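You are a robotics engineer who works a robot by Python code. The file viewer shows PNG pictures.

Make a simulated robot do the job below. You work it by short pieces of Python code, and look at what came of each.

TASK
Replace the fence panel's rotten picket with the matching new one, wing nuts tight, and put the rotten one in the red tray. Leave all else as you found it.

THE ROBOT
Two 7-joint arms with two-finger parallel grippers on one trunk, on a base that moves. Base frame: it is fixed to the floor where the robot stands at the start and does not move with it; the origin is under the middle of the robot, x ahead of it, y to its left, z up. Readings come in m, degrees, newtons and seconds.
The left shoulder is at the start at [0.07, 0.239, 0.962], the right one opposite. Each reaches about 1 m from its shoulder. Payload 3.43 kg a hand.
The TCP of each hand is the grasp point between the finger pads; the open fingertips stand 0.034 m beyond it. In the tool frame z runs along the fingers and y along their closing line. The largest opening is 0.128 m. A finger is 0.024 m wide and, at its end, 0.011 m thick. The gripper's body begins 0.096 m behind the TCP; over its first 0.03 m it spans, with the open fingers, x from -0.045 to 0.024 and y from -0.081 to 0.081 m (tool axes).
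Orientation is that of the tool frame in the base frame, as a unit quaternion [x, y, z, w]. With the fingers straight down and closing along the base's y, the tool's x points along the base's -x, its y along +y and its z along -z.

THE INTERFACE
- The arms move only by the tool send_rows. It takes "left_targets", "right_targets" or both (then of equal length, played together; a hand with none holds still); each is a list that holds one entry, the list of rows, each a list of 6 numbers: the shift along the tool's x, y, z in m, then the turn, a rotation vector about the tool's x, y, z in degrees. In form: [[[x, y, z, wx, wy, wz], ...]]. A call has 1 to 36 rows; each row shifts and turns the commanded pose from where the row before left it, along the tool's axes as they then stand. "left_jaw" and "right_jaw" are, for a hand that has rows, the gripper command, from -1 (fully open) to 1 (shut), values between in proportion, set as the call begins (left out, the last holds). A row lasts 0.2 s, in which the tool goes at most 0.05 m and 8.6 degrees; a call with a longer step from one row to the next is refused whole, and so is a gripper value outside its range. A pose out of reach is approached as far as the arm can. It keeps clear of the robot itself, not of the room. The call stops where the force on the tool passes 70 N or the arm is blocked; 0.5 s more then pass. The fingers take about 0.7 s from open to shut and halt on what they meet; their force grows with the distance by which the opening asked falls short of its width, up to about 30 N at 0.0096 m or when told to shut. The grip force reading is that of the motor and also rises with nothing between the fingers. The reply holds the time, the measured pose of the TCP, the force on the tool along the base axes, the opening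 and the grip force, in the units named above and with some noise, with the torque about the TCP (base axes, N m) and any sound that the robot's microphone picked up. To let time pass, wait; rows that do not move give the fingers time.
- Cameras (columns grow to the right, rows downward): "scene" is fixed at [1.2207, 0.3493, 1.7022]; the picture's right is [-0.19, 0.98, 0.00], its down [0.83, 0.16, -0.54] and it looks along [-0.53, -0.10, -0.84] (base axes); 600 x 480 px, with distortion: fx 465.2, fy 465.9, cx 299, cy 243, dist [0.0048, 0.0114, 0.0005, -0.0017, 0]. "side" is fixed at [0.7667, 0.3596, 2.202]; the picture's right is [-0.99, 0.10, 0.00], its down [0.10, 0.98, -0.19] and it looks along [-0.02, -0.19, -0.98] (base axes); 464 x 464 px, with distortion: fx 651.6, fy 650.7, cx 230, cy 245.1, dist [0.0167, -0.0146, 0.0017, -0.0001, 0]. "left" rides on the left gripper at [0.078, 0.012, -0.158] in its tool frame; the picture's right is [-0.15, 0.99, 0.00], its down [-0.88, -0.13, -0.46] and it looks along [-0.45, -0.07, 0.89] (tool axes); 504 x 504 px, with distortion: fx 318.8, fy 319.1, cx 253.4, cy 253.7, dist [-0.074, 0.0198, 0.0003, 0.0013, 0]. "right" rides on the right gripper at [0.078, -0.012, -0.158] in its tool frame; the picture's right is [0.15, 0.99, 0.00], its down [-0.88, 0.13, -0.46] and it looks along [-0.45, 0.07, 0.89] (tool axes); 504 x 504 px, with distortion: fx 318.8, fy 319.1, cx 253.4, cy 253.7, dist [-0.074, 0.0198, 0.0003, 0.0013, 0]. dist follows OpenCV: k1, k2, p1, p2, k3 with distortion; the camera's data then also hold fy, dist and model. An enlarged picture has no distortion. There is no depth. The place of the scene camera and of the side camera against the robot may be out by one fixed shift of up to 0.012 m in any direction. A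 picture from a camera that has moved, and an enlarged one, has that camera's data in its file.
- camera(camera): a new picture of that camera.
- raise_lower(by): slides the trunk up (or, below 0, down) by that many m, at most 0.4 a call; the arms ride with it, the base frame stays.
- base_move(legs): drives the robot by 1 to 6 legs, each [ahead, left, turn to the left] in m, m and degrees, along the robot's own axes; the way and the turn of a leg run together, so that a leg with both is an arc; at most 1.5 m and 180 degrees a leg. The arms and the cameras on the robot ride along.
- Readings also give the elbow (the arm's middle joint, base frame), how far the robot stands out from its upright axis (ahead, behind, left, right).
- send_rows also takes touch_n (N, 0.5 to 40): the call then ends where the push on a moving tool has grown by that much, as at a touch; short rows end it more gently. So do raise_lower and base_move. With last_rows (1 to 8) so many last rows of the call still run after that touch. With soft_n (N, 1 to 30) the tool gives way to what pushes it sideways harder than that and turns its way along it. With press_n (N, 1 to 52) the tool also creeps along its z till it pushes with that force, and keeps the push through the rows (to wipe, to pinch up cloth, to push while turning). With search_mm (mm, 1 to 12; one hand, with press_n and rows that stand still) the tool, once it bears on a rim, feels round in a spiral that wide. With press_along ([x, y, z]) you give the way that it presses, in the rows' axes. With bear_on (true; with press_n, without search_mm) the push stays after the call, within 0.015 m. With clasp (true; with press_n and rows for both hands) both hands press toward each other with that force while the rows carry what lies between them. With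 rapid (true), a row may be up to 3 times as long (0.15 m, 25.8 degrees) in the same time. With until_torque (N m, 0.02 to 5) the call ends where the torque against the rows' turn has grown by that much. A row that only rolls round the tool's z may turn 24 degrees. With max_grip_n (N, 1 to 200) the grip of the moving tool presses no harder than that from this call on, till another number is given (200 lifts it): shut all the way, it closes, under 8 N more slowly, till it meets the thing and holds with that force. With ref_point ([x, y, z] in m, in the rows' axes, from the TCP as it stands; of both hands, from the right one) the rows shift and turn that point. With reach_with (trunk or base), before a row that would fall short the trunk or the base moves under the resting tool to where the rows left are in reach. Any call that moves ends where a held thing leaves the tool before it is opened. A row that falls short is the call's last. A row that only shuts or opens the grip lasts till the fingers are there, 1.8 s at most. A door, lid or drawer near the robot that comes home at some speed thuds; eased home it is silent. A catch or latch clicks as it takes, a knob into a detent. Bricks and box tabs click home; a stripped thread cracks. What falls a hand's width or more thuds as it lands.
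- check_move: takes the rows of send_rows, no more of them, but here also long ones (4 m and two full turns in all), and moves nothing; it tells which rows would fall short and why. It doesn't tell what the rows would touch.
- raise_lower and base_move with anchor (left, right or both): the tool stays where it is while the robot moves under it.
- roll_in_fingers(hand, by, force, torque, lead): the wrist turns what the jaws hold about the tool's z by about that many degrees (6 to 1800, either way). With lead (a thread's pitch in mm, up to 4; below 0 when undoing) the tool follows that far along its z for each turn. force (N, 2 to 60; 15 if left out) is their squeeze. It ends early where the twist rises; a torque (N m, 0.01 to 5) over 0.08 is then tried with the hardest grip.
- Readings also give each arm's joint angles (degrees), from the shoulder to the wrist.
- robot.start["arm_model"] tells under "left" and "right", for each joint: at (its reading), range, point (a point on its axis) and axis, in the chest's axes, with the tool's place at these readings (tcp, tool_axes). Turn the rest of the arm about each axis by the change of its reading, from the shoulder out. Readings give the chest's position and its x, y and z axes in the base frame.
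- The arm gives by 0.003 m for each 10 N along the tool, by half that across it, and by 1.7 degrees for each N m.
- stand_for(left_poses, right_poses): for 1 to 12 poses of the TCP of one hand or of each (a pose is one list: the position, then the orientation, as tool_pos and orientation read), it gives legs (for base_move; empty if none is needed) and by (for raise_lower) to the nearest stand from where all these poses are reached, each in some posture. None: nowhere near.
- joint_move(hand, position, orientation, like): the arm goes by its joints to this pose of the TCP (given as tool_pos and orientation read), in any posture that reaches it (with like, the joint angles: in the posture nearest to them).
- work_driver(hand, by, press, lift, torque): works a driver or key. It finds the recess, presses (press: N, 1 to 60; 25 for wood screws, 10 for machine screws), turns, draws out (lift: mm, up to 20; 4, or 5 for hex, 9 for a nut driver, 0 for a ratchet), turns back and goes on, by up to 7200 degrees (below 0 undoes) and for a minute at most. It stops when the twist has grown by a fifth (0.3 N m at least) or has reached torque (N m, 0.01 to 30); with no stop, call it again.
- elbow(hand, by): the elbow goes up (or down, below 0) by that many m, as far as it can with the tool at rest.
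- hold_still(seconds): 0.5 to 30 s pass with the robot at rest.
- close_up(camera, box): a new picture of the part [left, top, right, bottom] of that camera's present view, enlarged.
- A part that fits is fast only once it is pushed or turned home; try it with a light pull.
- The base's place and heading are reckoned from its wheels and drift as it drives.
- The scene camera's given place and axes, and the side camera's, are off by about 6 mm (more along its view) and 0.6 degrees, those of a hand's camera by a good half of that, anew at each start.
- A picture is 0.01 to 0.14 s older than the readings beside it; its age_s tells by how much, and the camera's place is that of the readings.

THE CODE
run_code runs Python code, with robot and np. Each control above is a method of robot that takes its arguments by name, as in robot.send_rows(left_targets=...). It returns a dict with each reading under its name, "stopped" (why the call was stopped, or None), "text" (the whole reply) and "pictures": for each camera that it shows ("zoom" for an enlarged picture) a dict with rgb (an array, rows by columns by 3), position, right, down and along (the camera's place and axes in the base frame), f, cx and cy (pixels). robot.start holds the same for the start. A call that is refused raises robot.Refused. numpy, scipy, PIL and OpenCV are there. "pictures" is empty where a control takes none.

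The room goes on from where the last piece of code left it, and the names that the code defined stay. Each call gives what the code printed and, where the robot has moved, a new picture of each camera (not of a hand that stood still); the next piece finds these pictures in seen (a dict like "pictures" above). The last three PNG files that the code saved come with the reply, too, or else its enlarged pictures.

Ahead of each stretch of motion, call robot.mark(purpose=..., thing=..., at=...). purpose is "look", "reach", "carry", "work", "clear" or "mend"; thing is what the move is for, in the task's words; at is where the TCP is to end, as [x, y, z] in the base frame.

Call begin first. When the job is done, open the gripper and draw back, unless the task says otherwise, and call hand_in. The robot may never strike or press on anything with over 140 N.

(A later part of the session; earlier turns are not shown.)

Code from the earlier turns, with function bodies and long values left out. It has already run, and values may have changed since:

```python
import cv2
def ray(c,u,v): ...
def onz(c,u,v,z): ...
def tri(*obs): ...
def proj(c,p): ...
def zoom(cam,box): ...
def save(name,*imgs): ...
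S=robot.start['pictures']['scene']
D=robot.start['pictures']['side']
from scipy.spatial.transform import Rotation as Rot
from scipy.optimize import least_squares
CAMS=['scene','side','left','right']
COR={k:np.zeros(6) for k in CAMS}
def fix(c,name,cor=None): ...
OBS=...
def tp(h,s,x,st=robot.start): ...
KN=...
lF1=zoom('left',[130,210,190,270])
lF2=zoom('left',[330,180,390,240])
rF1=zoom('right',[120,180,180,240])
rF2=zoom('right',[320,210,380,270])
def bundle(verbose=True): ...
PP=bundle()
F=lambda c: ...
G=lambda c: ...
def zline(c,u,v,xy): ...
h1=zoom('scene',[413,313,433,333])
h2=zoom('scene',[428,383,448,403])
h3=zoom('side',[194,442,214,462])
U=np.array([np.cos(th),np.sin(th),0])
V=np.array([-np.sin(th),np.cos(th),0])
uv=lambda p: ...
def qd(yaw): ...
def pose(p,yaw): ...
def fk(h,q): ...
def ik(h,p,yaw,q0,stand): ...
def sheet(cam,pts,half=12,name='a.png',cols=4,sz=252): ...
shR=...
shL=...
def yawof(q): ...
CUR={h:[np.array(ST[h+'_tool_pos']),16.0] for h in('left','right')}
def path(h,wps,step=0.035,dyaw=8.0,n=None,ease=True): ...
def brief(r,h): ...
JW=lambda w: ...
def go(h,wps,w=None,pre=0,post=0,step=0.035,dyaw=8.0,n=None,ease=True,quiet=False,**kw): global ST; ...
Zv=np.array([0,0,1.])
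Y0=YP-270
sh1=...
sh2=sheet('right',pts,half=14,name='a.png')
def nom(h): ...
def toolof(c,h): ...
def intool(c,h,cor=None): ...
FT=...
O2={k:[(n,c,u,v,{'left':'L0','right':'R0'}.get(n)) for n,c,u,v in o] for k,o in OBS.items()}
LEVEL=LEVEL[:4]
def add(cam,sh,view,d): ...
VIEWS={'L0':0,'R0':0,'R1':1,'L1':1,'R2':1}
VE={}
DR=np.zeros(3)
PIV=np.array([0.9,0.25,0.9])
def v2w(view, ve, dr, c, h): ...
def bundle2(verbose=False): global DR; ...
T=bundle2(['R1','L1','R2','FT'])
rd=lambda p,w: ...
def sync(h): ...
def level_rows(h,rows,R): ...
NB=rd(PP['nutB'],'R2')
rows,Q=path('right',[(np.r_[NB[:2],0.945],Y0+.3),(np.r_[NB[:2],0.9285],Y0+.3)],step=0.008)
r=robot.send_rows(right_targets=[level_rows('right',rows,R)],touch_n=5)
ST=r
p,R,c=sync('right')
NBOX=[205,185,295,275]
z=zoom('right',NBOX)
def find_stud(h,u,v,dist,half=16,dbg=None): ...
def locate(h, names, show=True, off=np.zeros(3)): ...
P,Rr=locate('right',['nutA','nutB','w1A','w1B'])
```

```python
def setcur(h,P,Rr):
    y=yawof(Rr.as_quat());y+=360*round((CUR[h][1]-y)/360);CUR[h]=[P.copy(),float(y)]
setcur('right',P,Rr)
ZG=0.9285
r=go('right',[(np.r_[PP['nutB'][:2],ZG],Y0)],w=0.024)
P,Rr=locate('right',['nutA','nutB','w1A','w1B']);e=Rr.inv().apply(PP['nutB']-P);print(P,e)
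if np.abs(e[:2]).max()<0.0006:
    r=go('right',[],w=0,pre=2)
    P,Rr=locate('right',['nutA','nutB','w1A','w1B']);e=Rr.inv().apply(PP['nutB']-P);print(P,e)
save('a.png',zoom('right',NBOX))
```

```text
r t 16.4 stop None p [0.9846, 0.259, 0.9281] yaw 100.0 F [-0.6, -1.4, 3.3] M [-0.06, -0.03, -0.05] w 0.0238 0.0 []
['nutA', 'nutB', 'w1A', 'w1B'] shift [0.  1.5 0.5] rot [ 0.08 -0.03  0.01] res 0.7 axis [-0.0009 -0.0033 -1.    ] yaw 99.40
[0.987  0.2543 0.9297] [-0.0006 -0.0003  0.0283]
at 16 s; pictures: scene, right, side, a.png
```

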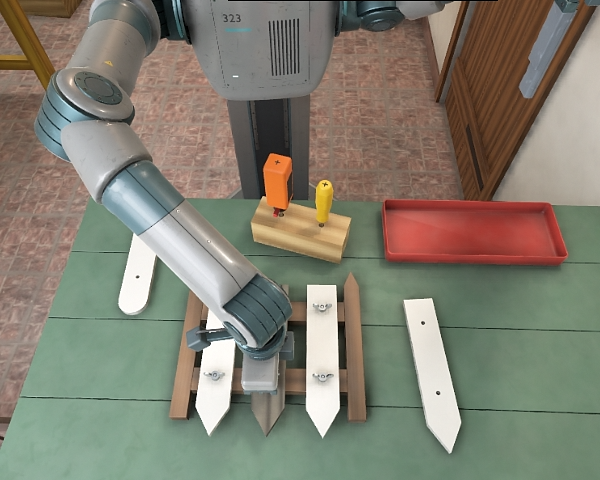

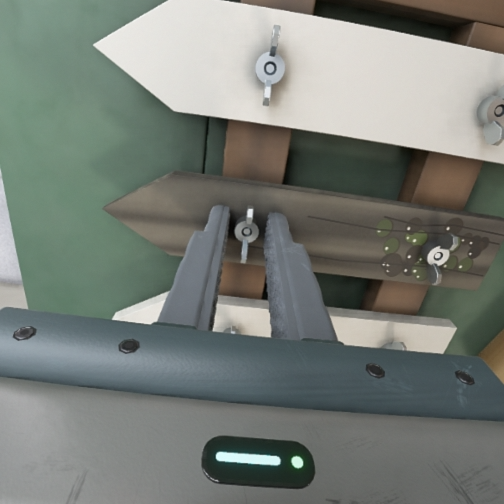

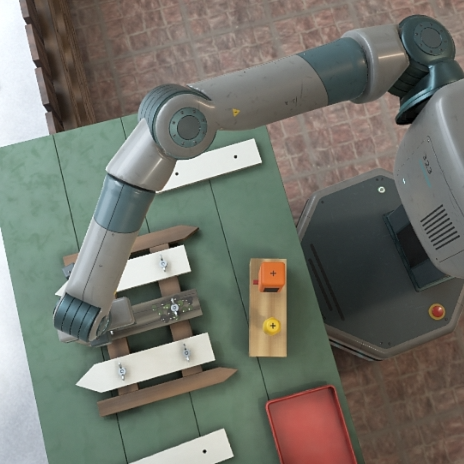

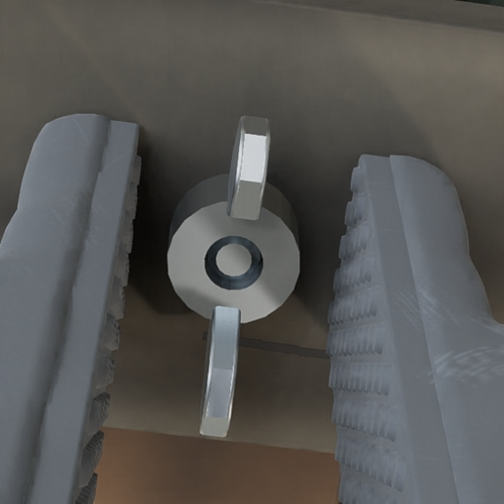

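```python
z24=zoom('right',NBOX)
FT0=list(FT)+[('right',z24,139,123,[.012,-.012,.034]),('right',z24,359,154,[.012,.012,.034])]
for i,j in((5,7),(8,9),(10,11)):
    a=onz(intool(FT0[i][1],'right'),*FT0[i][2:4],0.034);b=onz(intool(FT0[j][1],'right'),*FT0[j][2:4],0.034);print(a,b,b[1]-a[1],FT0[j][4][1]*2)
dl=0.0007
FT=[(n,c,u,v,[p[0],p[1]+np.sign(p[1])*dl,p[2]]) for n,c,u,v,p in FT0]
def addview(h,view,names):
    c=robot.camera(camera=h)['pictures'][h];P,Rr=locate(h,names,False);ct=intool(c,h);VIEWS[view]=1
    for k in names:
        q=Rr.inv().apply(PP[k]-P);u,v=proj(ct,q)
        if not(3<u<501 and 3<v<501):continue
        f=find_stud(h,u,v,(q-ct['position'])@ct['along'])
        if f:O2[k].append((h,*f,view))
addview('right','R3',['nutA','nutB','w1A','w1B'])
T=bundle2(['R3','FT'])
P,Rr=locate('right',['nutA','nutB','w1A','w1B']);e=Rr.inv().apply(PP['nutB']-P);print(P,e,PP['nutB'],PP['c1'],PP['Nh1'])
save('a.png',z24)
```

```text
[ 0.0119 -0.0641  0.034 ] [0.012  0.0639 0.034 ] 0.12807210321112564 0.128
[ 0.0119 -0.0237  0.034 ] [0.0118 0.0236 0.034 ] 0.0472162729118557 0.0462
[ 0.0121 -0.0128  0.034 ] [0.0119 0.0123 0.034 ] 0.02508740036837266 0.024
scene [ 5.4  5.  13.1] [ 0.4  -0.17  0.31]
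side [-0.6  5.7  6.1] [-0.29  0.21  0.03]
left [-3.2  0.8 -1.4] [-0.01  0.09 -0.15]
right [ 2.9  0.9 -1. ] [0.29 0.27 0.48]
drift [ 0.0034 -0.0022 -0.0075]
L0 [0.3 0.4 0. ] [ 0.01 -0.01  0.03]
R0 [ 0.3 -0.4  0.5] [-0.02 -0.04 -0.  ]
R1 [-0.7 -0.3 -1. ] [0.05 0.07 0.02]
L1 [0.1 0.2 0.1] [0.01 0.01 0.01]
R2 [ 0.3 -0.7  0. ] [-0.05 -0.02 -0.04]
R3 [0.3 0.8 0.2] [ 0.01  0.   -0.01]
R3 [('nutA', [0.0, 0.1]), ('nutB', [-0.0, 0.1]), ('w1A', [-0.1, -0.0]), ('w1B', [-0.0, -0.1])]
FT [('left', [0.2, 0.0]), ('left', [-0.3, -0.1]), ('left', [-0.0, 0.1]), ('left', [-0.0, -0.1]), ('right', [-0.1, 0.1]), ('right', [0.0, -0.0]), ('right', [-0.1, 0.1]), ('right', [0.0, 0.0]), ('right', [0.0, -0.1]), ('right', [-0.0, -0.1]), ('right', [0.1, 0.2]), ('right', [0.2, -0.0])]
['nutA', 'nutB', 'w1A', 'w1B'] shift [0.  1.5 0.3] rot [ 0.06 -0.02  0.02] res 0.5 axis [-0.0011 -0.0037 -1.    ] yaw 99.43
[0.9875 0.2548 0.9291] [ 0.     -0.0003  0.0265] [0.9878 0.2547 0.9026] [0.8151 0.1979 0.8935] [0.8285 0.5141 0.8721]
at 16 s; pictures: a.png
```

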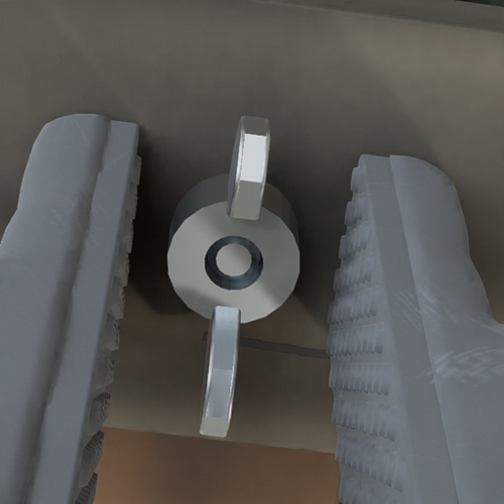

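```python
CUR['right']=[np.r_[PP['nutB'][:2],0.9279],Y0];ZG=0.9306
r=go('right',[(np.r_[PP['nutB'][:2],ZG],Y0)])
REF=['nutA','nutB','w1A','w1B','w2A','w2B']
P,Rr=locate('right',REF);e=Rr.inv().apply(PP['nutB']-P);print(P,e)
r=go('right',[],w=0,pre=2)
P,Rr=locate('right',REF);e=Rr.inv().apply(PP['nutB']-P);print(P,e)
save('a.png',zoom('right',NBOX))
```

```text
r t 17.2 stop None p [0.9845, 0.2574, 0.9296] yaw 100.1 F [0.0, 0.1, -0.6] M [0.0, 0.03, -0.06] w 0.0244 0.0 []
['nutA', 'nutB', 'w1A', 'w1B'] shift [-0.6  2.2  1.3] rot [ 0.1  -0.03  0.08] res 0.8 axis [-0.0029 -0.0038 -1.    ] yaw 99.55
[0.9876 0.2565 0.9297] [ 0.0017 -0.      0.0271]
r t 18.0 stop None p [0.985, 0.257, 0.9301] yaw 100.1 F [2.0, 0.6, 0.0] M [-0.02, 0.0, 0.01] w 0.0137 30.3 []
['nutA', 'nutB', 'w1A', 'w1B'] shift [-0.4  0.2  0.7] rot [ 0.08 -0.06  0.07] res 0.8 axis [-0.0035 -0.0028 -1.    ] yaw 99.52
[0.9878 0.2556 0.9304] [0.0008 0.     0.0279]
at 18 s; pictures: scene, right, side, a.png
```

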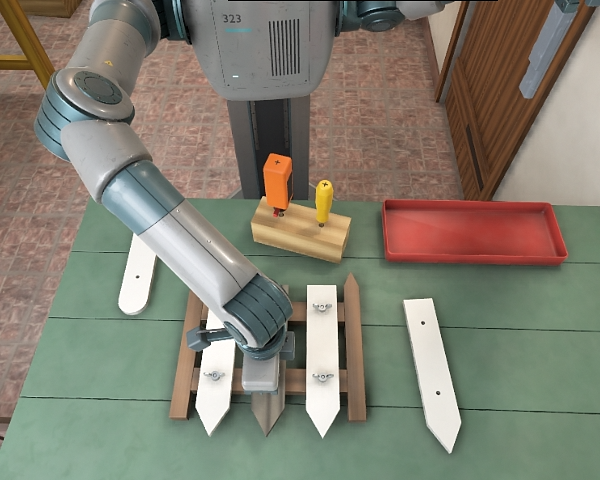

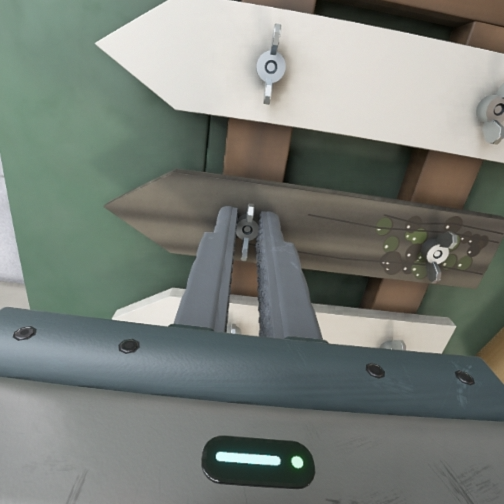

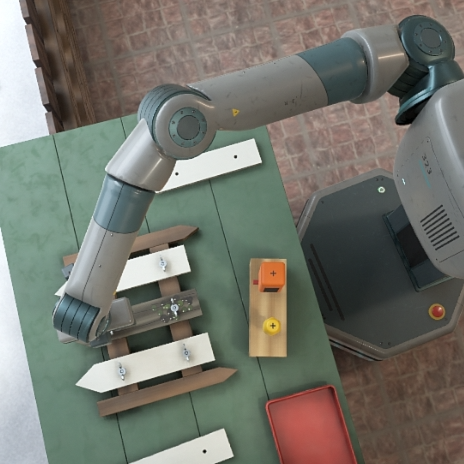

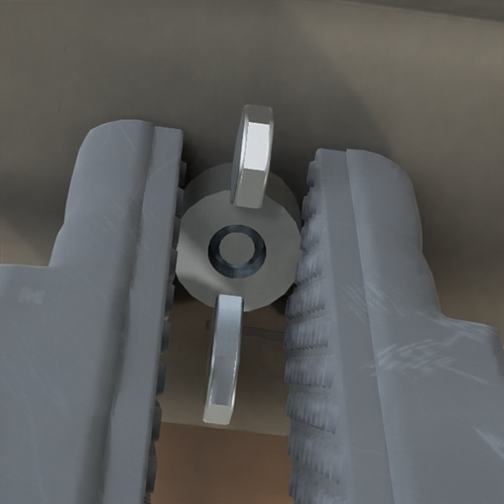

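```python
robot.mark(purpose='work',thing='far wing nut',at=[0.985,0.257,0.939])
def roll(h,deg,per=22.5,dz=0.0,dxy=(0,0),w=None,pre=0,post=0,quiet=False,**kw):
    global ST
    n=int(np.ceil(abs(deg)/per-1e-6));y0=CUR[h][1];d=np.r_[dxy,dz]
    rows=[list(map(float,qd(y0+deg*i/n).inv().apply(d/n)))+[0.,0.,-deg/n] for i in range(n)]
    a={h+'_targets':[[[0.]*6]*pre+rows+[[0.]*6]*post]}
    if w is not None:a[h+'_jaw']=JW(w)
    try:r=robot.send_rows(**a,**kw)
    except robot.Refused as ex:
        if not quiet:print('refused:',ex)
        r=robot.send_rows(**a,rapid=True,**kw)
    ST=r;f=1.0
    if r['stopped']:
        y=yawof(r[h+'_orientation']);y+=360*round((y0+deg/2-y)/360);f=(y-y0)/deg
    CUR[h]=[CUR[h][0]+d*f,y0+deg*f]
    if not quiet:brief(r,h)
    return r
r=roll('right',30,per=7.5)
P,Rr=locate('right',REF);e=Rr.inv().apply(PP['nutB']-P);print(P,e);za=zoom('right',NBOX)
dy=(yawof(Rr.as_quat())-CUR['right'][1]+180)%360-180
if abs(dy)<1.5 and not r['stopped']:
    r=roll('right',150,dz=0.0005)
    P,Rr=locate('right',REF);e=Rr.inv().apply(PP['nutB']-P);print(P,e)
save('a.png',za,zoom('right',NBOX))
```

```text
r t 19.3 stop None p [0.9835, 0.2591, 0.9315] yaw 129.8 F [3.7, 1.1, 0.4] M [0.03, -0.06, -0.02] w 0.0137 30.1 []
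['nutA', 'nutB', 'w1A', 'w1B'] shift [-0.9  0.4 -0.2] rot [ 0.07 -0.08 -0.11] res 0.7 axis [-0.0012 -0.0013 -1.    ] yaw 129.12
[0.9873 0.2554 0.9306] [ 0.0008 -0.0001  0.028 ]
r t 21.3 stop None p [0.9839, 0.257, 0.9301] yaw -79.9 F [0.0, -2.5, 0.8] M [-0.09, -0.08, -0.06] w 0.0137 30.0 []
['nutB', 'w2A', 'w2B'] shift [ 0.6 -0.3 -0.6] rot [-0.02 -0.06 -0.06] res 0.6 axis [-0.0006 -0.0008 -1.    ] yaw -80.54
[0.9881 0.2537 0.9304] [ 0.0011 -0.0001  0.0278]
at 21 s; pictures: scene, right, side, a.png
```

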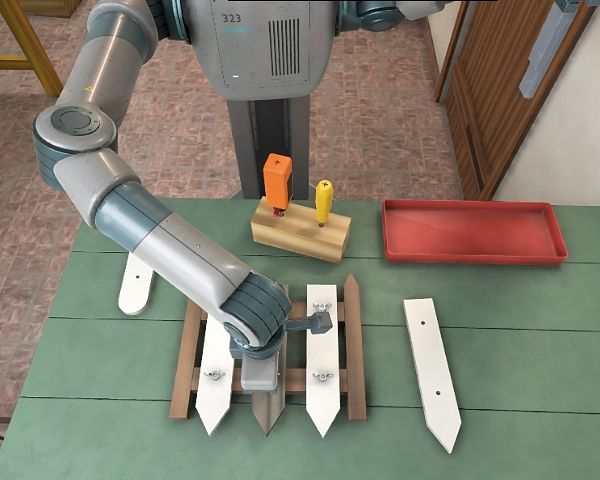

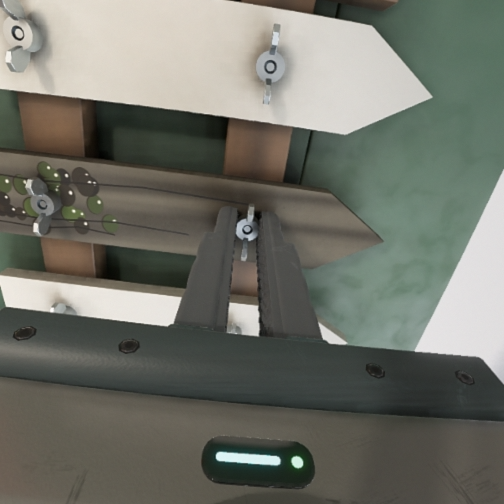

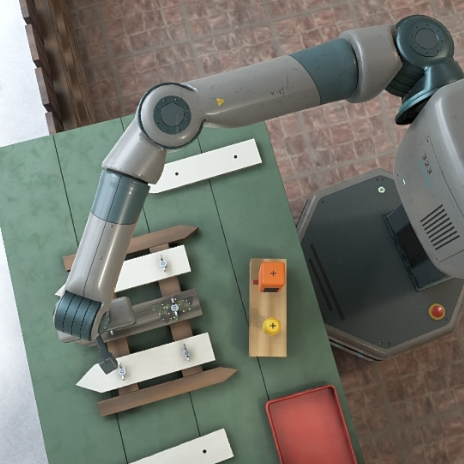

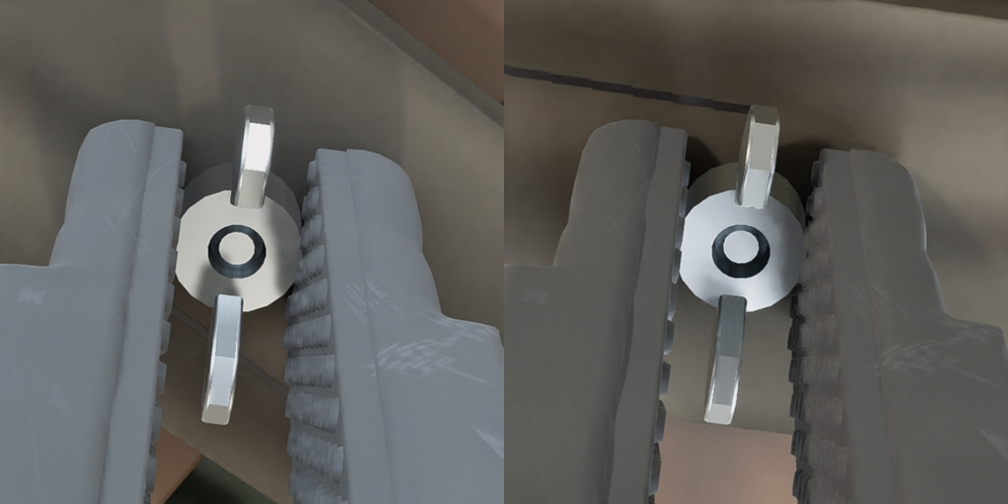

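```python
def find_hole(h,u,v,dist,dia=0.0065,half=16):
    u0=np.clip(u,half,504-half);v0=np.clip(v,half,504-half)
    z=zoom(h,[u0-half,v0-half,u0+half,v0+half]);g=cv2.GaussianBlur(z['rgb'][:,:,0].copy(),(0,0),1.2)
    r0=dia/2*z['f']/dist;found=[]
    for t in range(25,225,4):
        cs,_=cv2.findContours((g<t).astype(np.uint8),cv2.RETR_LIST,cv2.CHAIN_APPROX_NONE)
        for k in cs:
            A=cv2.contourArea(k)
            if len(k)<20 or not 0.65<A/(np.pi*r0**2)<1.35:continue
            (x,y),(a,b),an=cv2.fitEllipse(k)
            if abs(A/(np.pi*a*b/4)-1)<0.006 and min(a,b)/max(a,b)>0.6:found.append((x,y,max(a,b)))
    if not found:return (z,None,None,None)
    return (z,*np.median(found,axis=0))
def nut_state(h,k,guess,show=True):
    P,Rr=locate(h,REF,False);c=intool(robot.camera(camera=h)['pictures'][h],h)
    q=Rr.inv().apply(np.r_[PP[k][:2],guess]-P);z,u,v,dm=find_hole(h,*proj(c,q),0.2)
    top=None
    if u is not None:
        o,d=ray(intool(z,h),u,v);o=P+Rr.apply(o);d=Rr.apply(d);t=((PP[k][:2]-o[:2])@d[:2])/(d[:2]@d[:2]);top=(o+t*d)[2]
    if show:print('  tcp-stud mm',((P-PP[k])*1000).round(1),'yaw %.1f'%yawof(Rr.as_quat()),'hub top over stud mm',None if top is None else round((top-PP[k][2])*1000,1))
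    return P,top,z
def back(h,k,guess,dxy=(0,0),dz=0,sgn=-1):
    r=roll(h,180*sgn,w=0.046,pre=1,dxy=dxy,dz=dz)
    assert not r['stopped']
    return nut_state(h,k,guess)
ims=[]
for i in range(3):
    P,top,z=back('right','nutB',0.904+i*.0005,dxy=(0.0002,-0.0003) if i==0 else (0,0));ims.append(z)
    r=roll('right',180,w=0,pre=1,dz=0.0005);assert not r['stopped']
    P,top,z=nut_state('right','nutB',0.9045+i*.0005)
save('a.png',*ims,z)
```

```text
r t 24.0 stop None p [0.9846, 0.2579, 0.9309] yaw 99.9 F [0.8, 0.9, 0.1] M [-0.01, -0.02, 0.02] w 0.0458 0.1 []
  tcp-stud mm [-0.4  0.2 29.3] yaw 99.4 hub top over stud mm 1.0
r t 26.6 stop None p [0.9849, 0.2579, 0.9314] yaw -80.3 F [-1.4, 0.1, 0.6] M [0.02, 0.01, -0.05] w 0.0142 30.2 []
  tcp-stud mm [ 0.2 -0.5 29.3] yaw -80.9 hub top over stud mm 1.7
r t 29.3 stop None p [0.985, 0.2581, 0.9306] yaw 99.8 F [0.5, -0.8, -0.4] M [0.0, -0.02, -0.03] w 0.0459 0.1 []
  tcp-stud mm [ 0.1  0.6 29.3] yaw 99.3 hub top over stud mm 1.6
r t 31.9 stop None p [0.9852, 0.258, 0.9314] yaw -80.0 F [-0.5, -2.4, 0.9] M [-0.12, -0.05, -0.01] w 0.0138 30.3 []
  tcp-stud mm [ 0.3 -0.6 29.5] yaw -80.9 hub top over stud mm 2.2
r t 34.6 stop None p [0.9833, 0.2571, 0.9317] yaw 100.1 F [0.0, 0.5, 0.2] M [0.01, 0.01, 0.01] w 0.0459 0.1 []
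  tcp-stud mm [ 0.  -0.1 29. ] yaw 99.5 hub top over stud mm 2.1
r t 37.2 stop None p [0.9853, 0.2596, 0.9332] yaw -80.2 F [2.2, 0.6, -1.2] M [0.04, -0.16, 0.01] w 0.0141 30.2 []
  tcp-stud mm [ 0.2 -0.2 29.6] yaw -80.8 hub top over stud mm 2.4
at 37 s; pictures: scene, side
```

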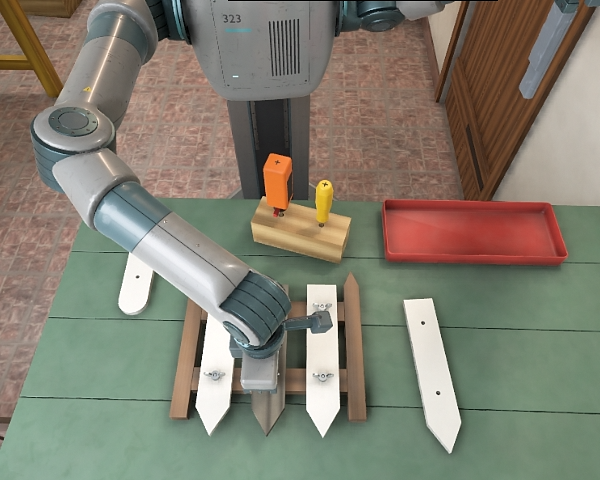

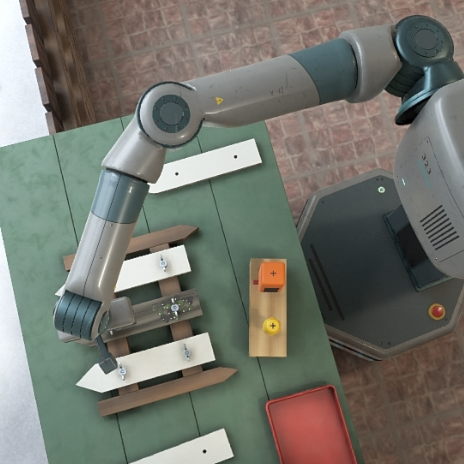

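```python
nB=4
for i in range(7):
    P,top,z0=back('right','nutB',0.9032+nB*.0005)
    if top is not None and (top-PP['nutB'][2])<0.0005+nB*.0005-0.0009:print('not rising');break
    r=roll('right',180,w=0,pre=1,dz=0.0005);assert not r['stopped'];nB+=1
    P,top,z=nut_state('right','nutB',0.9032+nB*.0005)
print(nB);save('a.png',z0,zoom('right',NBOX))
```

```text
r t 39.8 stop None p [0.9855, 0.2599, 0.9337] yaw 100.1 F [0.0, -0.3, -0.1] M [-0.01, 0.0, 0.01] w 0.0461 0.1 []
  tcp-stud mm [-0.1  1.  31. ] yaw 99.5 hub top over stud mm 2.6
r t 42.7 stop None p [0.9859, 0.2574, 0.9339] yaw -79.6 F [2.4, -2.4, 0.8] M [-0.09, -0.03, -0.05] w 0.0139 29.3 []
  tcp-stud mm [ 0.2 -0.7 30.8] yaw -80.4 hub top over stud mm None
r t 45.3 stop None p [0.9844, 0.2586, 0.9322] yaw 100.0 F [0.5, 0.5, 0.4] M [0.0, 0.01, -0.01] w 0.0458 0.1 []
  tcp-stud mm [-0.7  0.8 31.2] yaw 99.4 hub top over stud mm 2.9
r t 48.0 stop None p [0.9848, 0.2575, 0.9321] yaw -80.3 F [-0.1, -2.4, -1.5] M [-0.07, -0.05, -0.08] w 0.0138 30.2 []
  tcp-stud mm [ 0.4 -0.9 31.2] yaw -80.9 hub top over stud mm None
r t 50.6 stop None p [0.9849, 0.2563, 0.934] yaw 99.7 F [0.3, 0.4, 0.8] M [0.01, 0.0, 0.01] w 0.046 0.0 []
  tcp-stud mm [-0.9 -0.4 32.4] yaw 99.1 hub top over stud mm 3.5
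r t 53.3 stop None p [0.9836, 0.26, 0.9345] yaw -80.0 F [-1.4, 2.4, 0.6] M [0.05, -0.03, -0.08] w 0.0138 29.8 []
  tcp-stud mm [ 0.1  0.5 32.2] yaw -80.9 hub top over stud mm None
r t 55.9 stop None p [0.9839, 0.259, 0.9339] yaw 99.8 F [-0.1, 0.6, 0.1] M [-0.02, 0.03, 0.0] w 0.046 0.0 []
  tcp-stud mm [ 0.8  0.1 32.9] yaw 99.3 hub top over stud mm 3.9
r t 58.8 stop None p [0.9836, 0.2589, 0.9342] yaw -80.0 F [-1.2, -0.6, -0.4] M [0.0, 0.01, 0.01] w 0.0139 30.5 []
  tcp-stud mm [ 0.3 -0.2 32.6] yaw -80.6 hub top over stud mm None
r t 61.4 stop None p [0.9853, 0.2577, 0.9344] yaw 100.0 F [0.1, 0.8, -0.4] M [0.02, -0.01, 0.01] w 0.0458 0.0 []
  tcp-stud mm [ 0.9  0.  33.4] yaw 99.4 hub top over stud mm 4.5
r t 64.3 stop None p [0.9852, 0.2601, 0.9348] yaw -80.2 F [0.6, 0.1, -5.6] M [-0.01, -0.08, -0.02] w 0.014 30.0 []
  tcp-stud mm [ 0.4 -0.4 32.9] yaw -80.8 hub top over stud mm None
r t 67.3 stop None p [0.9848, 0.2583, 0.9369] yaw 99.8 F [-0.4, 1.4, 0.9] M [0.04, 0.01, 0.0] w 0.0457 0.2 []
  tcp-stud mm [ 0.7  0.7 35.2] yaw 99.1 hub top over stud mm 4.7
r t 70.2 stop None p [0.9849, 0.2597, 0.9382] yaw -80.0 F [2.3, 0.5, 1.1] M [0.03, -0.04, -0.04] w 0.0138 30.2 []
  tcp-stud mm [ 0.2 -0.3 35.4] yaw -80.9 hub top over stud mm 5.6
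r t 72.8 stop None p [0.9847, 0.2599, 0.9377] yaw 100.0 F [-0.4, 0.7, -0.2] M [-0.01, 0.01, 0.01] w 0.0458 0.1 []
  tcp-stud mm [-0.3  0.5 35.4] yaw 99.3 hub top over stud mm 5.4
r t 75.5 stop None p [0.9844, 0.2594, 0.9381] yaw -79.9 F [0.8, 0.6, 0.4] M [0.03, 0.01, -0.02] w 0.0135 29.2 []
  tcp-stud mm [ 0.3 -0.4 35.3] yaw -80.7 hub top over stud mm 4.8
11
at 75 s; pictures: scene, right, side, a.png
```

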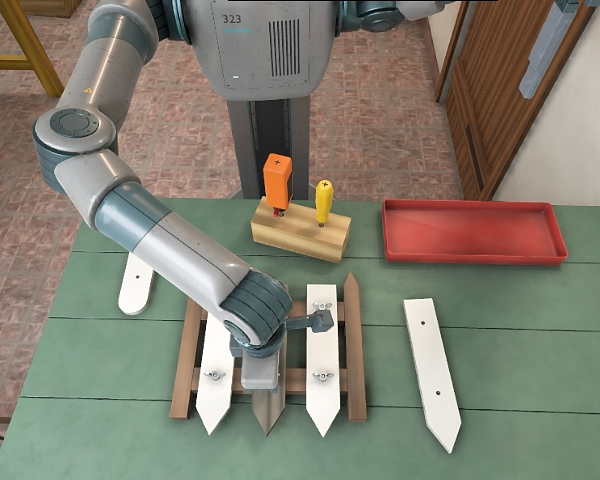

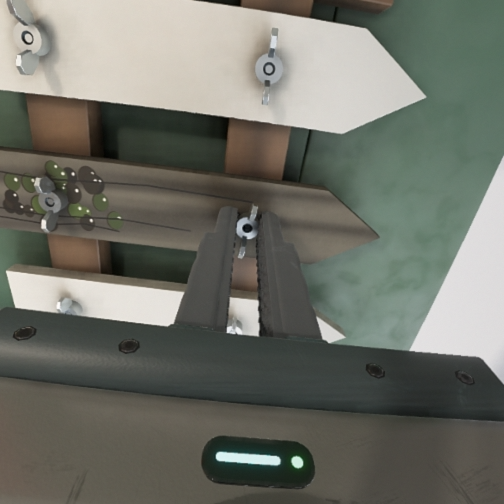

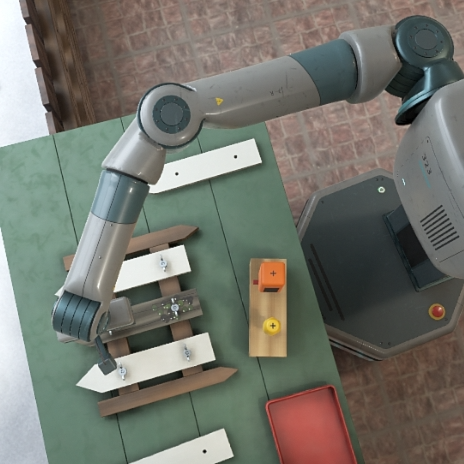

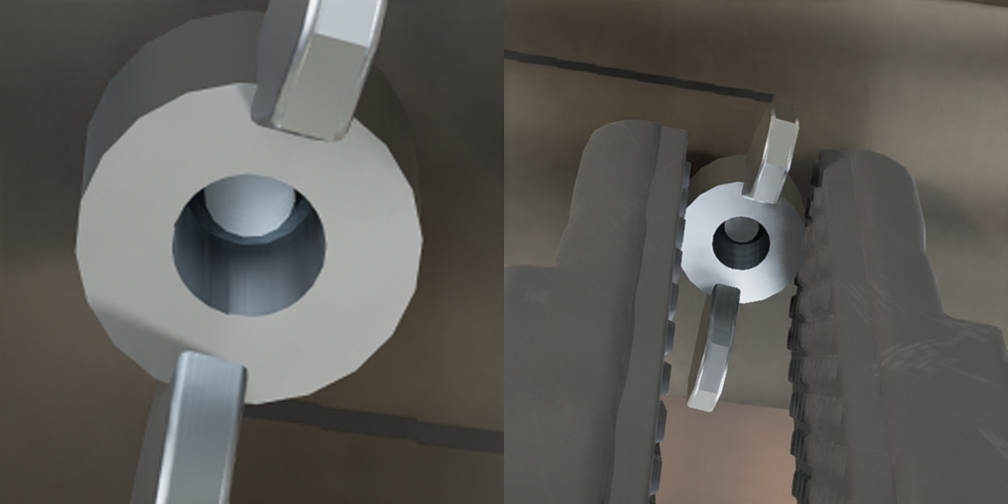

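```python
def undo_tail(k,n,P,first_extra=0,maxn=4,yaw0=None):
    # strokes with a light pull; P = last place of the tool seen with open jaws, carried forward
    yaw0=Y0 if yaw0 is None else yaw0
    for i in range(maxn):
        tgt=PP[k]+[0,0,0.028+n*.0005];d=tgt-P;d[:2]*=0.5
        r=roll('right',yaw0-CUR['right'][1],per=23.9,w=0.046,pre=1,dxy=d[:2],dz=d[2]);assert not r['stopped']
        P0,top,z0=nut_state('right',k,PP[k][2]+.0005+n*.0005);zo=zoom('right',NBOX)
        r=roll('right',180+(first_extra if i==0 else 0),per=23.9,w=0,pre=1,dz=0.0023);assert not r['stopped'];n+=1
        P1,top1,z=nut_state('right',k,PP[k][2]+.0005+n*.0005)
        P=P0+[0,0,0.0023];rise=P1[2]-P0[2];print('  stroke',n,'rise',round(rise*1000,1),'Fz',r['right_force'][2])
        if r['right_force'][2]>-1.8:break
    save('a.png',zo,zoom('right',NBOX))
    return n,P
nB,Pc=undo_tail('nutB',nB,PP['nutB']+[0,0.0005,0.0357],first_extra=7,maxn=3)
```

```text
r t 78.1 stop None p [0.9844, 0.2579, 0.9351] yaw 99.8 F [-0.7, 0.4, 0.0] M [0.02, -0.01, 0.02] w 0.0456 0.1 []
  tcp-stud mm [-0.4  0.6 33.3] yaw 99.2 hub top over stud mm 6.4
r t 80.8 stop None p [0.9844, 0.2591, 0.9375] yaw -73.0 F [0.1, 0.4, 0.0] M [0.01, -0.02, -0.01] w 0.014 29.8 []
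  tcp-stud mm [ 0.3  0.2 35.1] yaw -73.8 hub top over stud mm 5.7
  stroke 12 rise 1.8 Fz 0.0
at 81 s; pictures: scene, right, side, a.png
```

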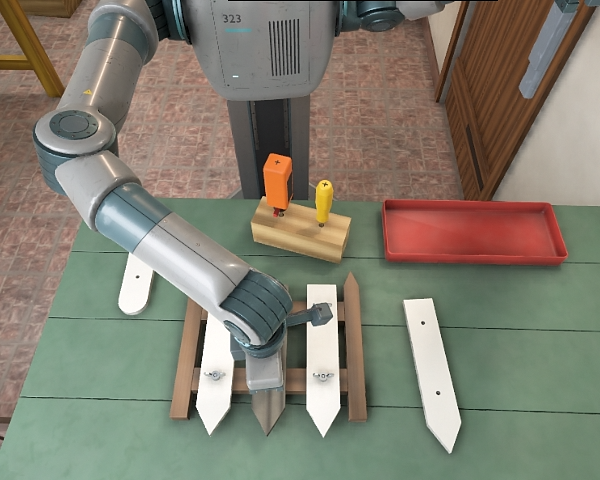

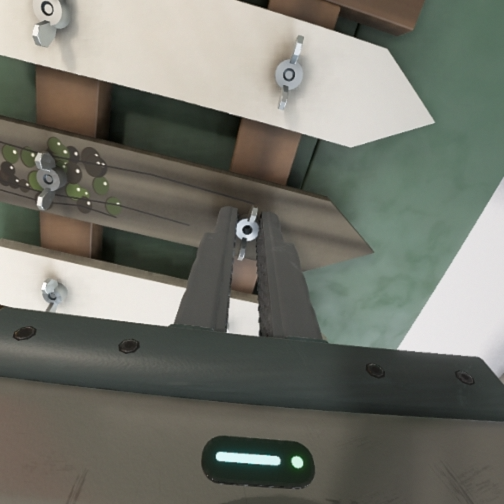

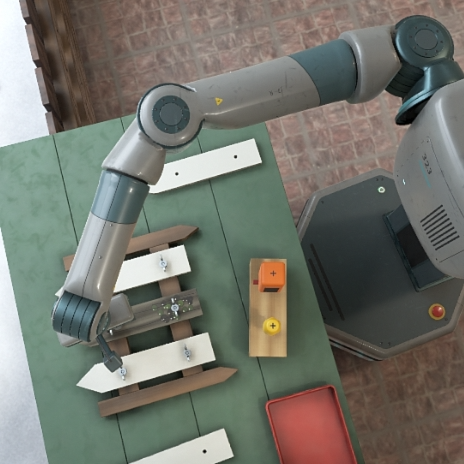

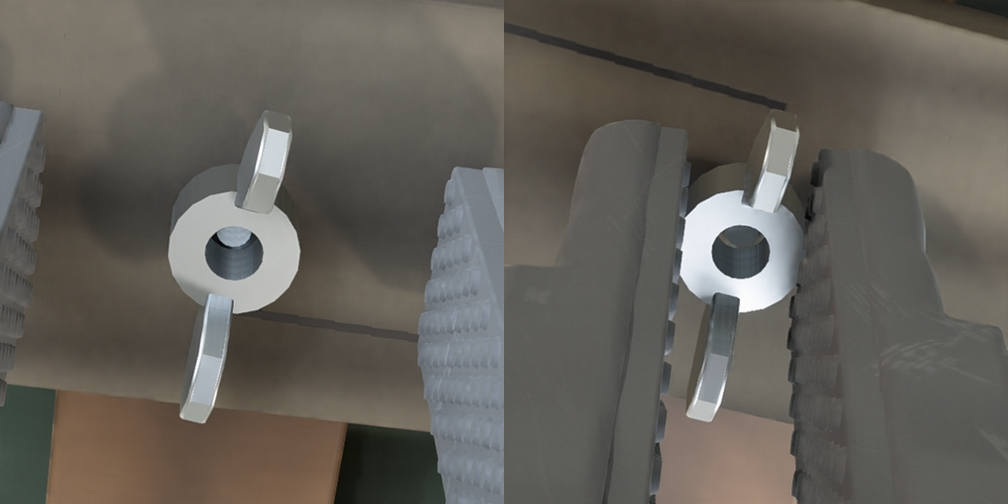

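```python
za=zoom('right',[231,214,263,246])
P1,Rr=locate('right',REF);setcur('right',P1,Rr)
SPOT=U*0.96-V*0.14
robot.mark(purpose='carry',thing='far wing nut',at=list(SPOT+Zv*0.899))
r=go('right',[(P1+Zv*0.008,CUR['right'][1])],step=0.002,touch_n=5,ease=False)
P2,Rr=locate('right',['nutA','w2A','w2B','w1A']);print(P2-PP['nutB'])
save('a.png',za,zoom('right',[231,214,263,246]),zoom('right',NBOX))
```

```text
['w2A', 'w2B'] shift [ 0.5 -0.6 -0.3] rot [-0.    0.   -0.21] res 0.2 axis [-0.0077 -0.002  -1.    ] yaw -73.76
r t 82.2 stop None p [0.9852, 0.2581, 0.9452] yaw -73.0 F [-0.4, -1.3, -1.8] M [0.02, 0.0, 0.03] w 0.014 30.4 []
['w2A', 'w2B'] shift [ 1.   0.  -0.5] rot [-0.   0.  -0.2] res 0.2 axis [-0.0069 -0.003  -1.    ] yaw -73.65
[ 0.0008 -0.0004  0.0428]
at 82 s; pictures: scene, right, side, a.png
```

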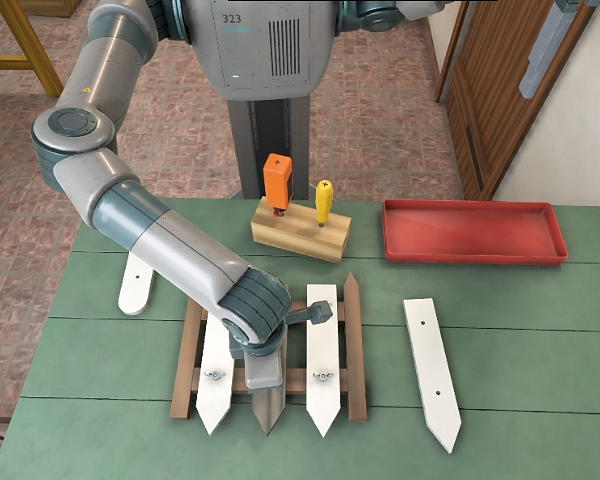

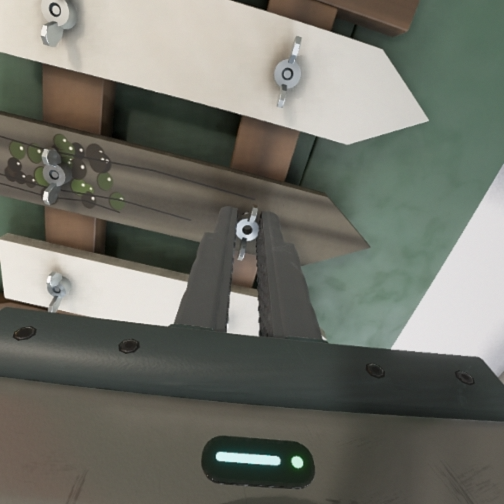

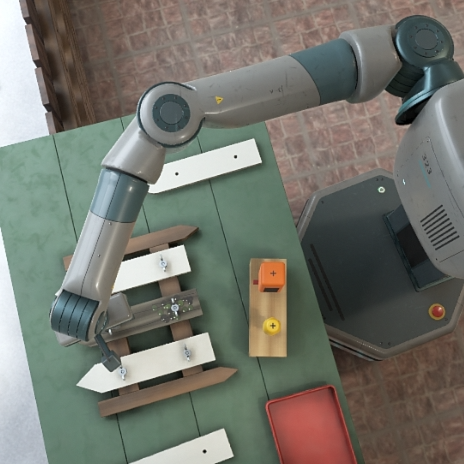

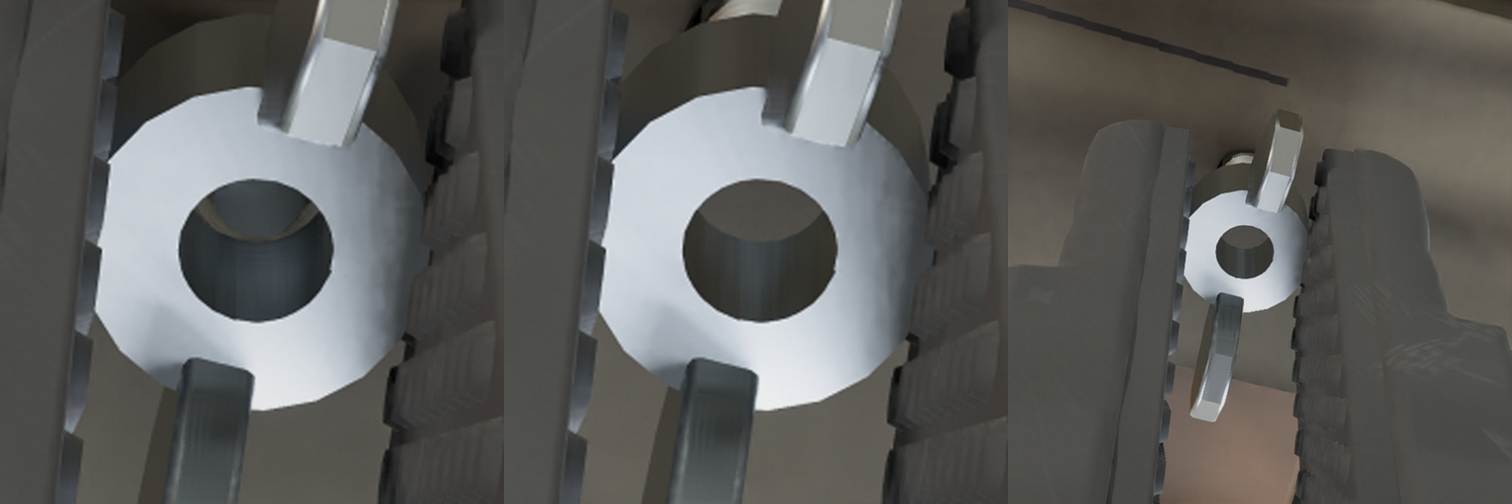

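```python
def go(h,wps,w=None,pre=0,post=0,step=0.035,dyaw=8.0,n=None,ease=True,quiet=False,level=None,**kw):
    global ST
    rows,Q=path(h,wps,step,dyaw,n,ease) if wps else ([],np.array([np.r_[CUR[h][0],CUR[h][1]]]))
    if level is not None:rows=level_rows(h,rows,level)
    rows=[[0.]*6]*pre+rows+[[0.]*6]*post
    a={h+'_targets':[rows]}
    if w is not None:a[h+'_jaw']=JW(w)
    if dyaw>8.6:kw['rapid']=True
    r=robot.send_rows(**a,**kw);ST=r
    if r['stopped']:
        y=yawof(r[h+'_orientation'])+np.degrees(DR[2]);y+=360*round(((Q[0,3]+Q[-1,3])/2-y)/360)
        CUR[h]=[wld(r[h+'_tool_pos']),y]
    else:CUR[h]=[Q[-1,:3].copy(),float(Q[-1,3])]
    if not quiet:brief(r,h)
    return r
wld=lambda p:T['R2'][0]@np.array(p)+T['R2'][1]
setcur('right',P2,Rr);y=CUR['right'][1];B0=np.r_[PP['nutB'][:2],0]
r=go('right',[(B0*0.93+SPOT*0.07+Zv*0.975,y),(B0*0.12+SPOT*0.88+Zv*0.965,y),(SPOT+Zv*0.906,y)],step=0.03,level=Rr)
r=go('right',[(SPOT+Zv*0.894,y)],step=0.002,ease=False,touch_n=2.5)
print(r['text']);print(wld(r['right_tool_pos']))
save('a.png',zoom('right',NBOX))
```

```text
r t 85.3 stop None p [0.9696, 0.0245, 0.9062] yaw -73.0 F [0.3, 0.1, 0.3] M [-0.02, 0.04, -0.01] w 0.014 29.6 []
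r t 87.4 stop stopped in row 7 (right hand): the force on the tool changed by as much as was asked; the commanded pose now lies on the row's line, as far along as the tool got p [0.9686, 0.0254, 0.8968] yaw -73.0 F [0.7, 0.2, -0.1] M [-0.03, -0.01, 0.0] w 0.014 30.0 []
clock: 87.4
left_tool_pos: [0.6394, 0.6229, 1.3095]
left_orientation: [-0.139, 0.99, -0.001, 0.0]
left_force: [0.2, -0.7, -0.4]
left_moment: [0.03, 0.01, -0.02]
left_grip_width: 0.1279
left_grasp_force: 0.1
left_joint angles: [143.0, 53.5, -108.9, 88.0, 120.6, -115.3, 36.2]
left_elbow: [0.3432, 0.6964, 1.3887]
right_tool_pos: [0.9686, 0.0254, 0.8968]
right_orientation: [0.595, 0.804, 0.002, -0.002]
right_force: [0.7, 0.2, -0.1]
right_moment: [-0.03, -0.01, 0.0]
right_grip_width: 0.014
right_grasp_force: 30.0
right_joint angles: [98.2, 38.9, -109.0, 91.0, -83.8, 75.7, -40.7]
right_elbow: [0.8043, -0.2644, 1.2112]
right joints allow a turn about the tool's z of: [210.0, -130.0]
trunk travel left (down, up): [-0.653, 0.287]
robot x, y, heading: [0.2638, 0.0855, 16.0]
stands out: [0.725, 0.299, 0.647, 0.567]
chest position: [0.2688, 0.0885, 1.1721]
chest axes: [[0.9613, 0.2755, -0.004], [-0.2755, 0.9613, -0.0006], [0.0037, 0.0016, 1.0]]
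stopped in row 7 (right hand): the force on the tool changed by as much as was asked; the commanded pose now lies on the row's line, as far along as the tool got
[0.9705 0.0219 0.8971]
at 87 s; pictures: scene, right, side, a.png
```

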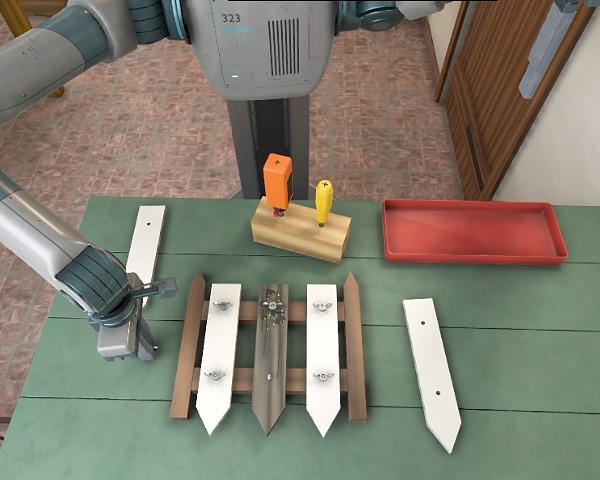

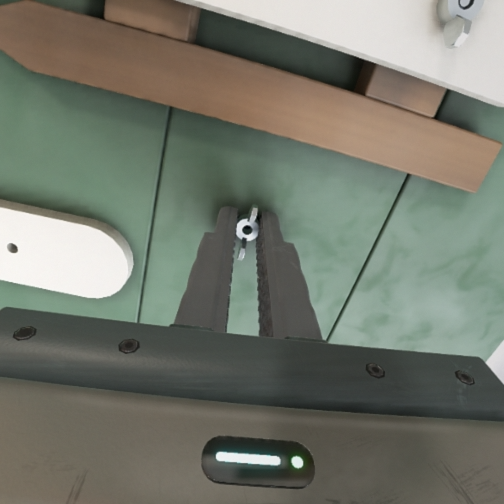

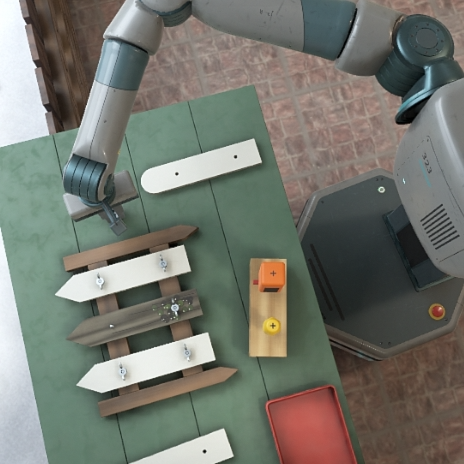

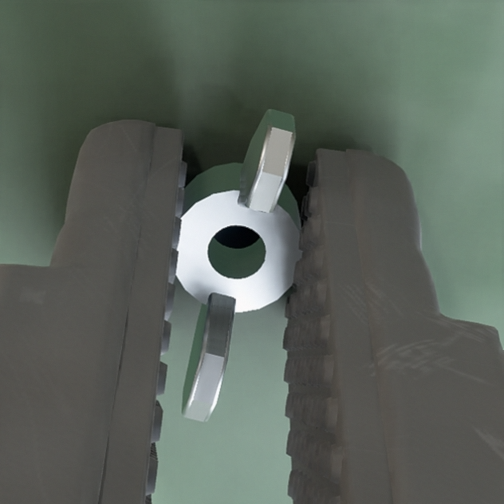

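```python
PARK=CUR['right'][0].copy();y=CUR['right'][1];A0=np.r_[PP['nutA'][:2],0];S0=np.r_[PARK[:2],0]
wp=[(S0+Zv*0.955,y-40),(S0*0.6+A0*0.4+Zv*0.985,y-105),(A0+Zv*0.958,Y0)]
rows,Q=path('right',wp,dyaw=8.0,ease=False)
t=robot.check_move(right_targets=[rows])['text'];print(len(rows),t)
if t.startswith('every'):
    robot.mark(purpose='clear',thing='far wing nut',at=list(PARK))
    r=go('right',[],w=0.046,pre=1)
    robot.mark(purpose='reach',thing='near wing nut',at=list(rd(A0+Zv*ZG,'R2')))
    r=go('right',wp,dyaw=8.0,ease=False);print(r['right_joint angles'],r['right_elbow'])
    P,Rr=locate('right',REF);print((P-PP['nutA'])*1000)
    u,v=proj(G(D),S0+Zv*0.87);u2,v2=proj(F(S),PP['nutB'])
    save('a.png',zoom('side',[u-15,v-15,u+15,v+15]),zoom('scene',[u2-12,v2-10,u2+12,v2+14]))
```

```text
24 every row is in reach
r t 87.9 stop None p [0.9685, 0.0259, 0.8969] yaw -73.0 F [-0.1, 0.6, 0.2] M [-0.02, 0.03, 0.0] w 0.0458 0.0 []
r t 93.3 stop None p [0.8576, 0.2345, 0.9584] yaw 100.0 F [-0.5, 0.3, 0.3] M [0.03, 0.01, 0.02] w 0.0458 0.0 []
[111.8, 13.1, -118.2, 93.0, -68.5, 67.0, 166.3] [0.8004, -0.0806, 1.3177]
['nutA', 'w1A', 'w1B'] shift [-0.1  1.4  0.6] rot [ 0.01  0.02 -0.19] res 0.4 axis [ 0.0019  0.0047 -1.    ] yaw 99.28
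[-0.4961  0.6652 57.1471]
at 93 s; pictures: scene, right, side, a.png
```

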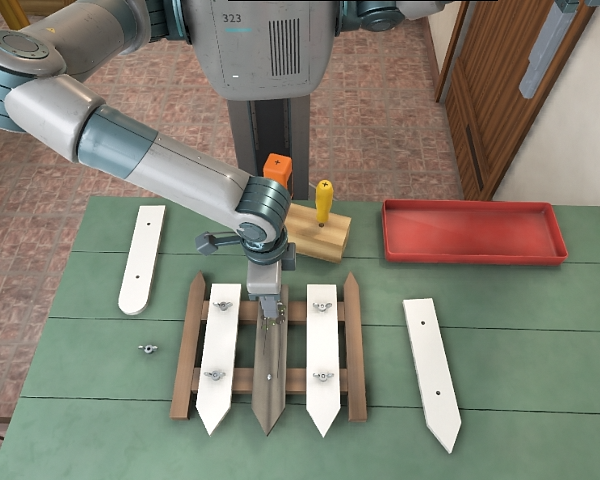

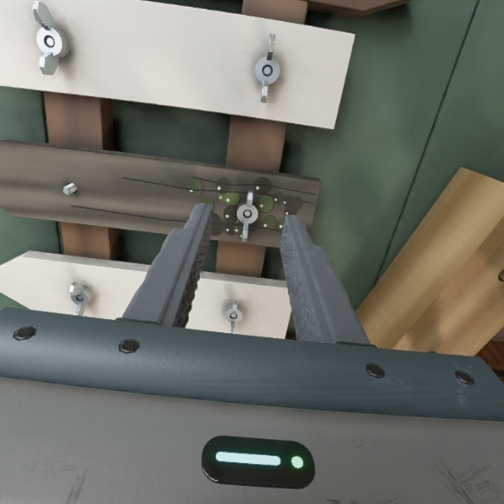

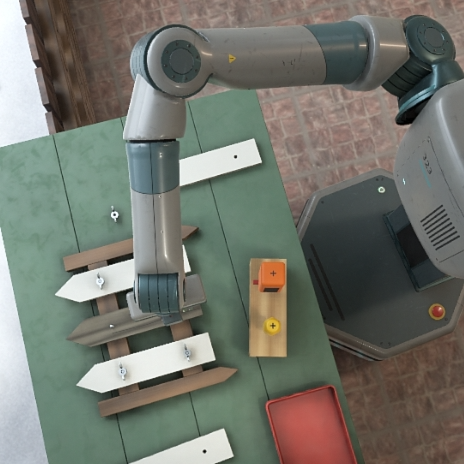

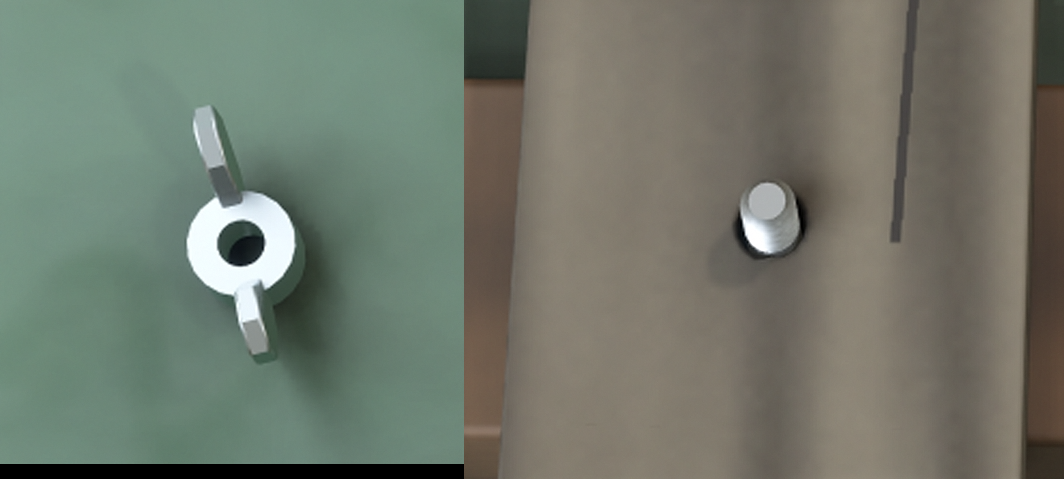

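```python
setcur('right',P,Rr)
r=go('right',[(A0+Zv*0.9312,Y0)],step=0.008,w=0.026,level=Rr,touch_n=5)
P,top,z=nut_state('right','nutA',0.9032);e=P-PP['nutA']
if np.abs(e[:2]).max()<0.0013 and 0.0272<e[2]<0.0305:
    robot.mark(purpose='work',thing='near wing nut',at=list(rd(A0+Zv*0.938,'R2')))
    Po=P.copy()
    r=roll('right',30,per=7.5,w=0,pre=1)
    P,Rr=locate('right',REF)
    dy=(yawof(Rr.as_quat())-CUR['right'][1]+180)%360-180
    if abs(dy)<1.5 and not r['stopped']:
        r=roll('right',150,dz=0.0005);nA=1
        nut_state('right','nutA',0.9037)
save('a.png',zoom('right',NBOX))
```

```text
r t 94.9 stop None p [0.8561, 0.2354, 0.9301] yaw 100.0 F [-0.4, 0.4, -0.2] M [0.02, -0.02, 0.05] w 0.0255 0.0 []
  tcp-stud mm [ 0.5  1.1 28.3] yaw 99.3 hub top over stud mm 0.6
r t 96.7 stop None p [0.8559, 0.2347, 0.9304] yaw 130.3 F [-1.3, -0.3, 3.4] M [0.02, -0.01, -0.03] w 0.0136 30.1 []
['nutA', 'nutB', 'w1A'] shift [-0.5  0.1  1.6] rot [-0.02  0.02 -0.31] res 0.5 axis [-0.0005 -0.001  -1.    ] yaw 129.38
r t 98.6 stop None p [0.8569, 0.2346, 0.93] yaw -79.7 F [-0.1, -3.0, -0.1] M [-0.04, -0.06, -0.05] w 0.0136 30.1 []
  tcp-stud mm [ 0.5 -1.1 28.2] yaw -80.5 hub top over stud mm 1.7
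at 99 s; pictures: scene, right, side, a.png
```

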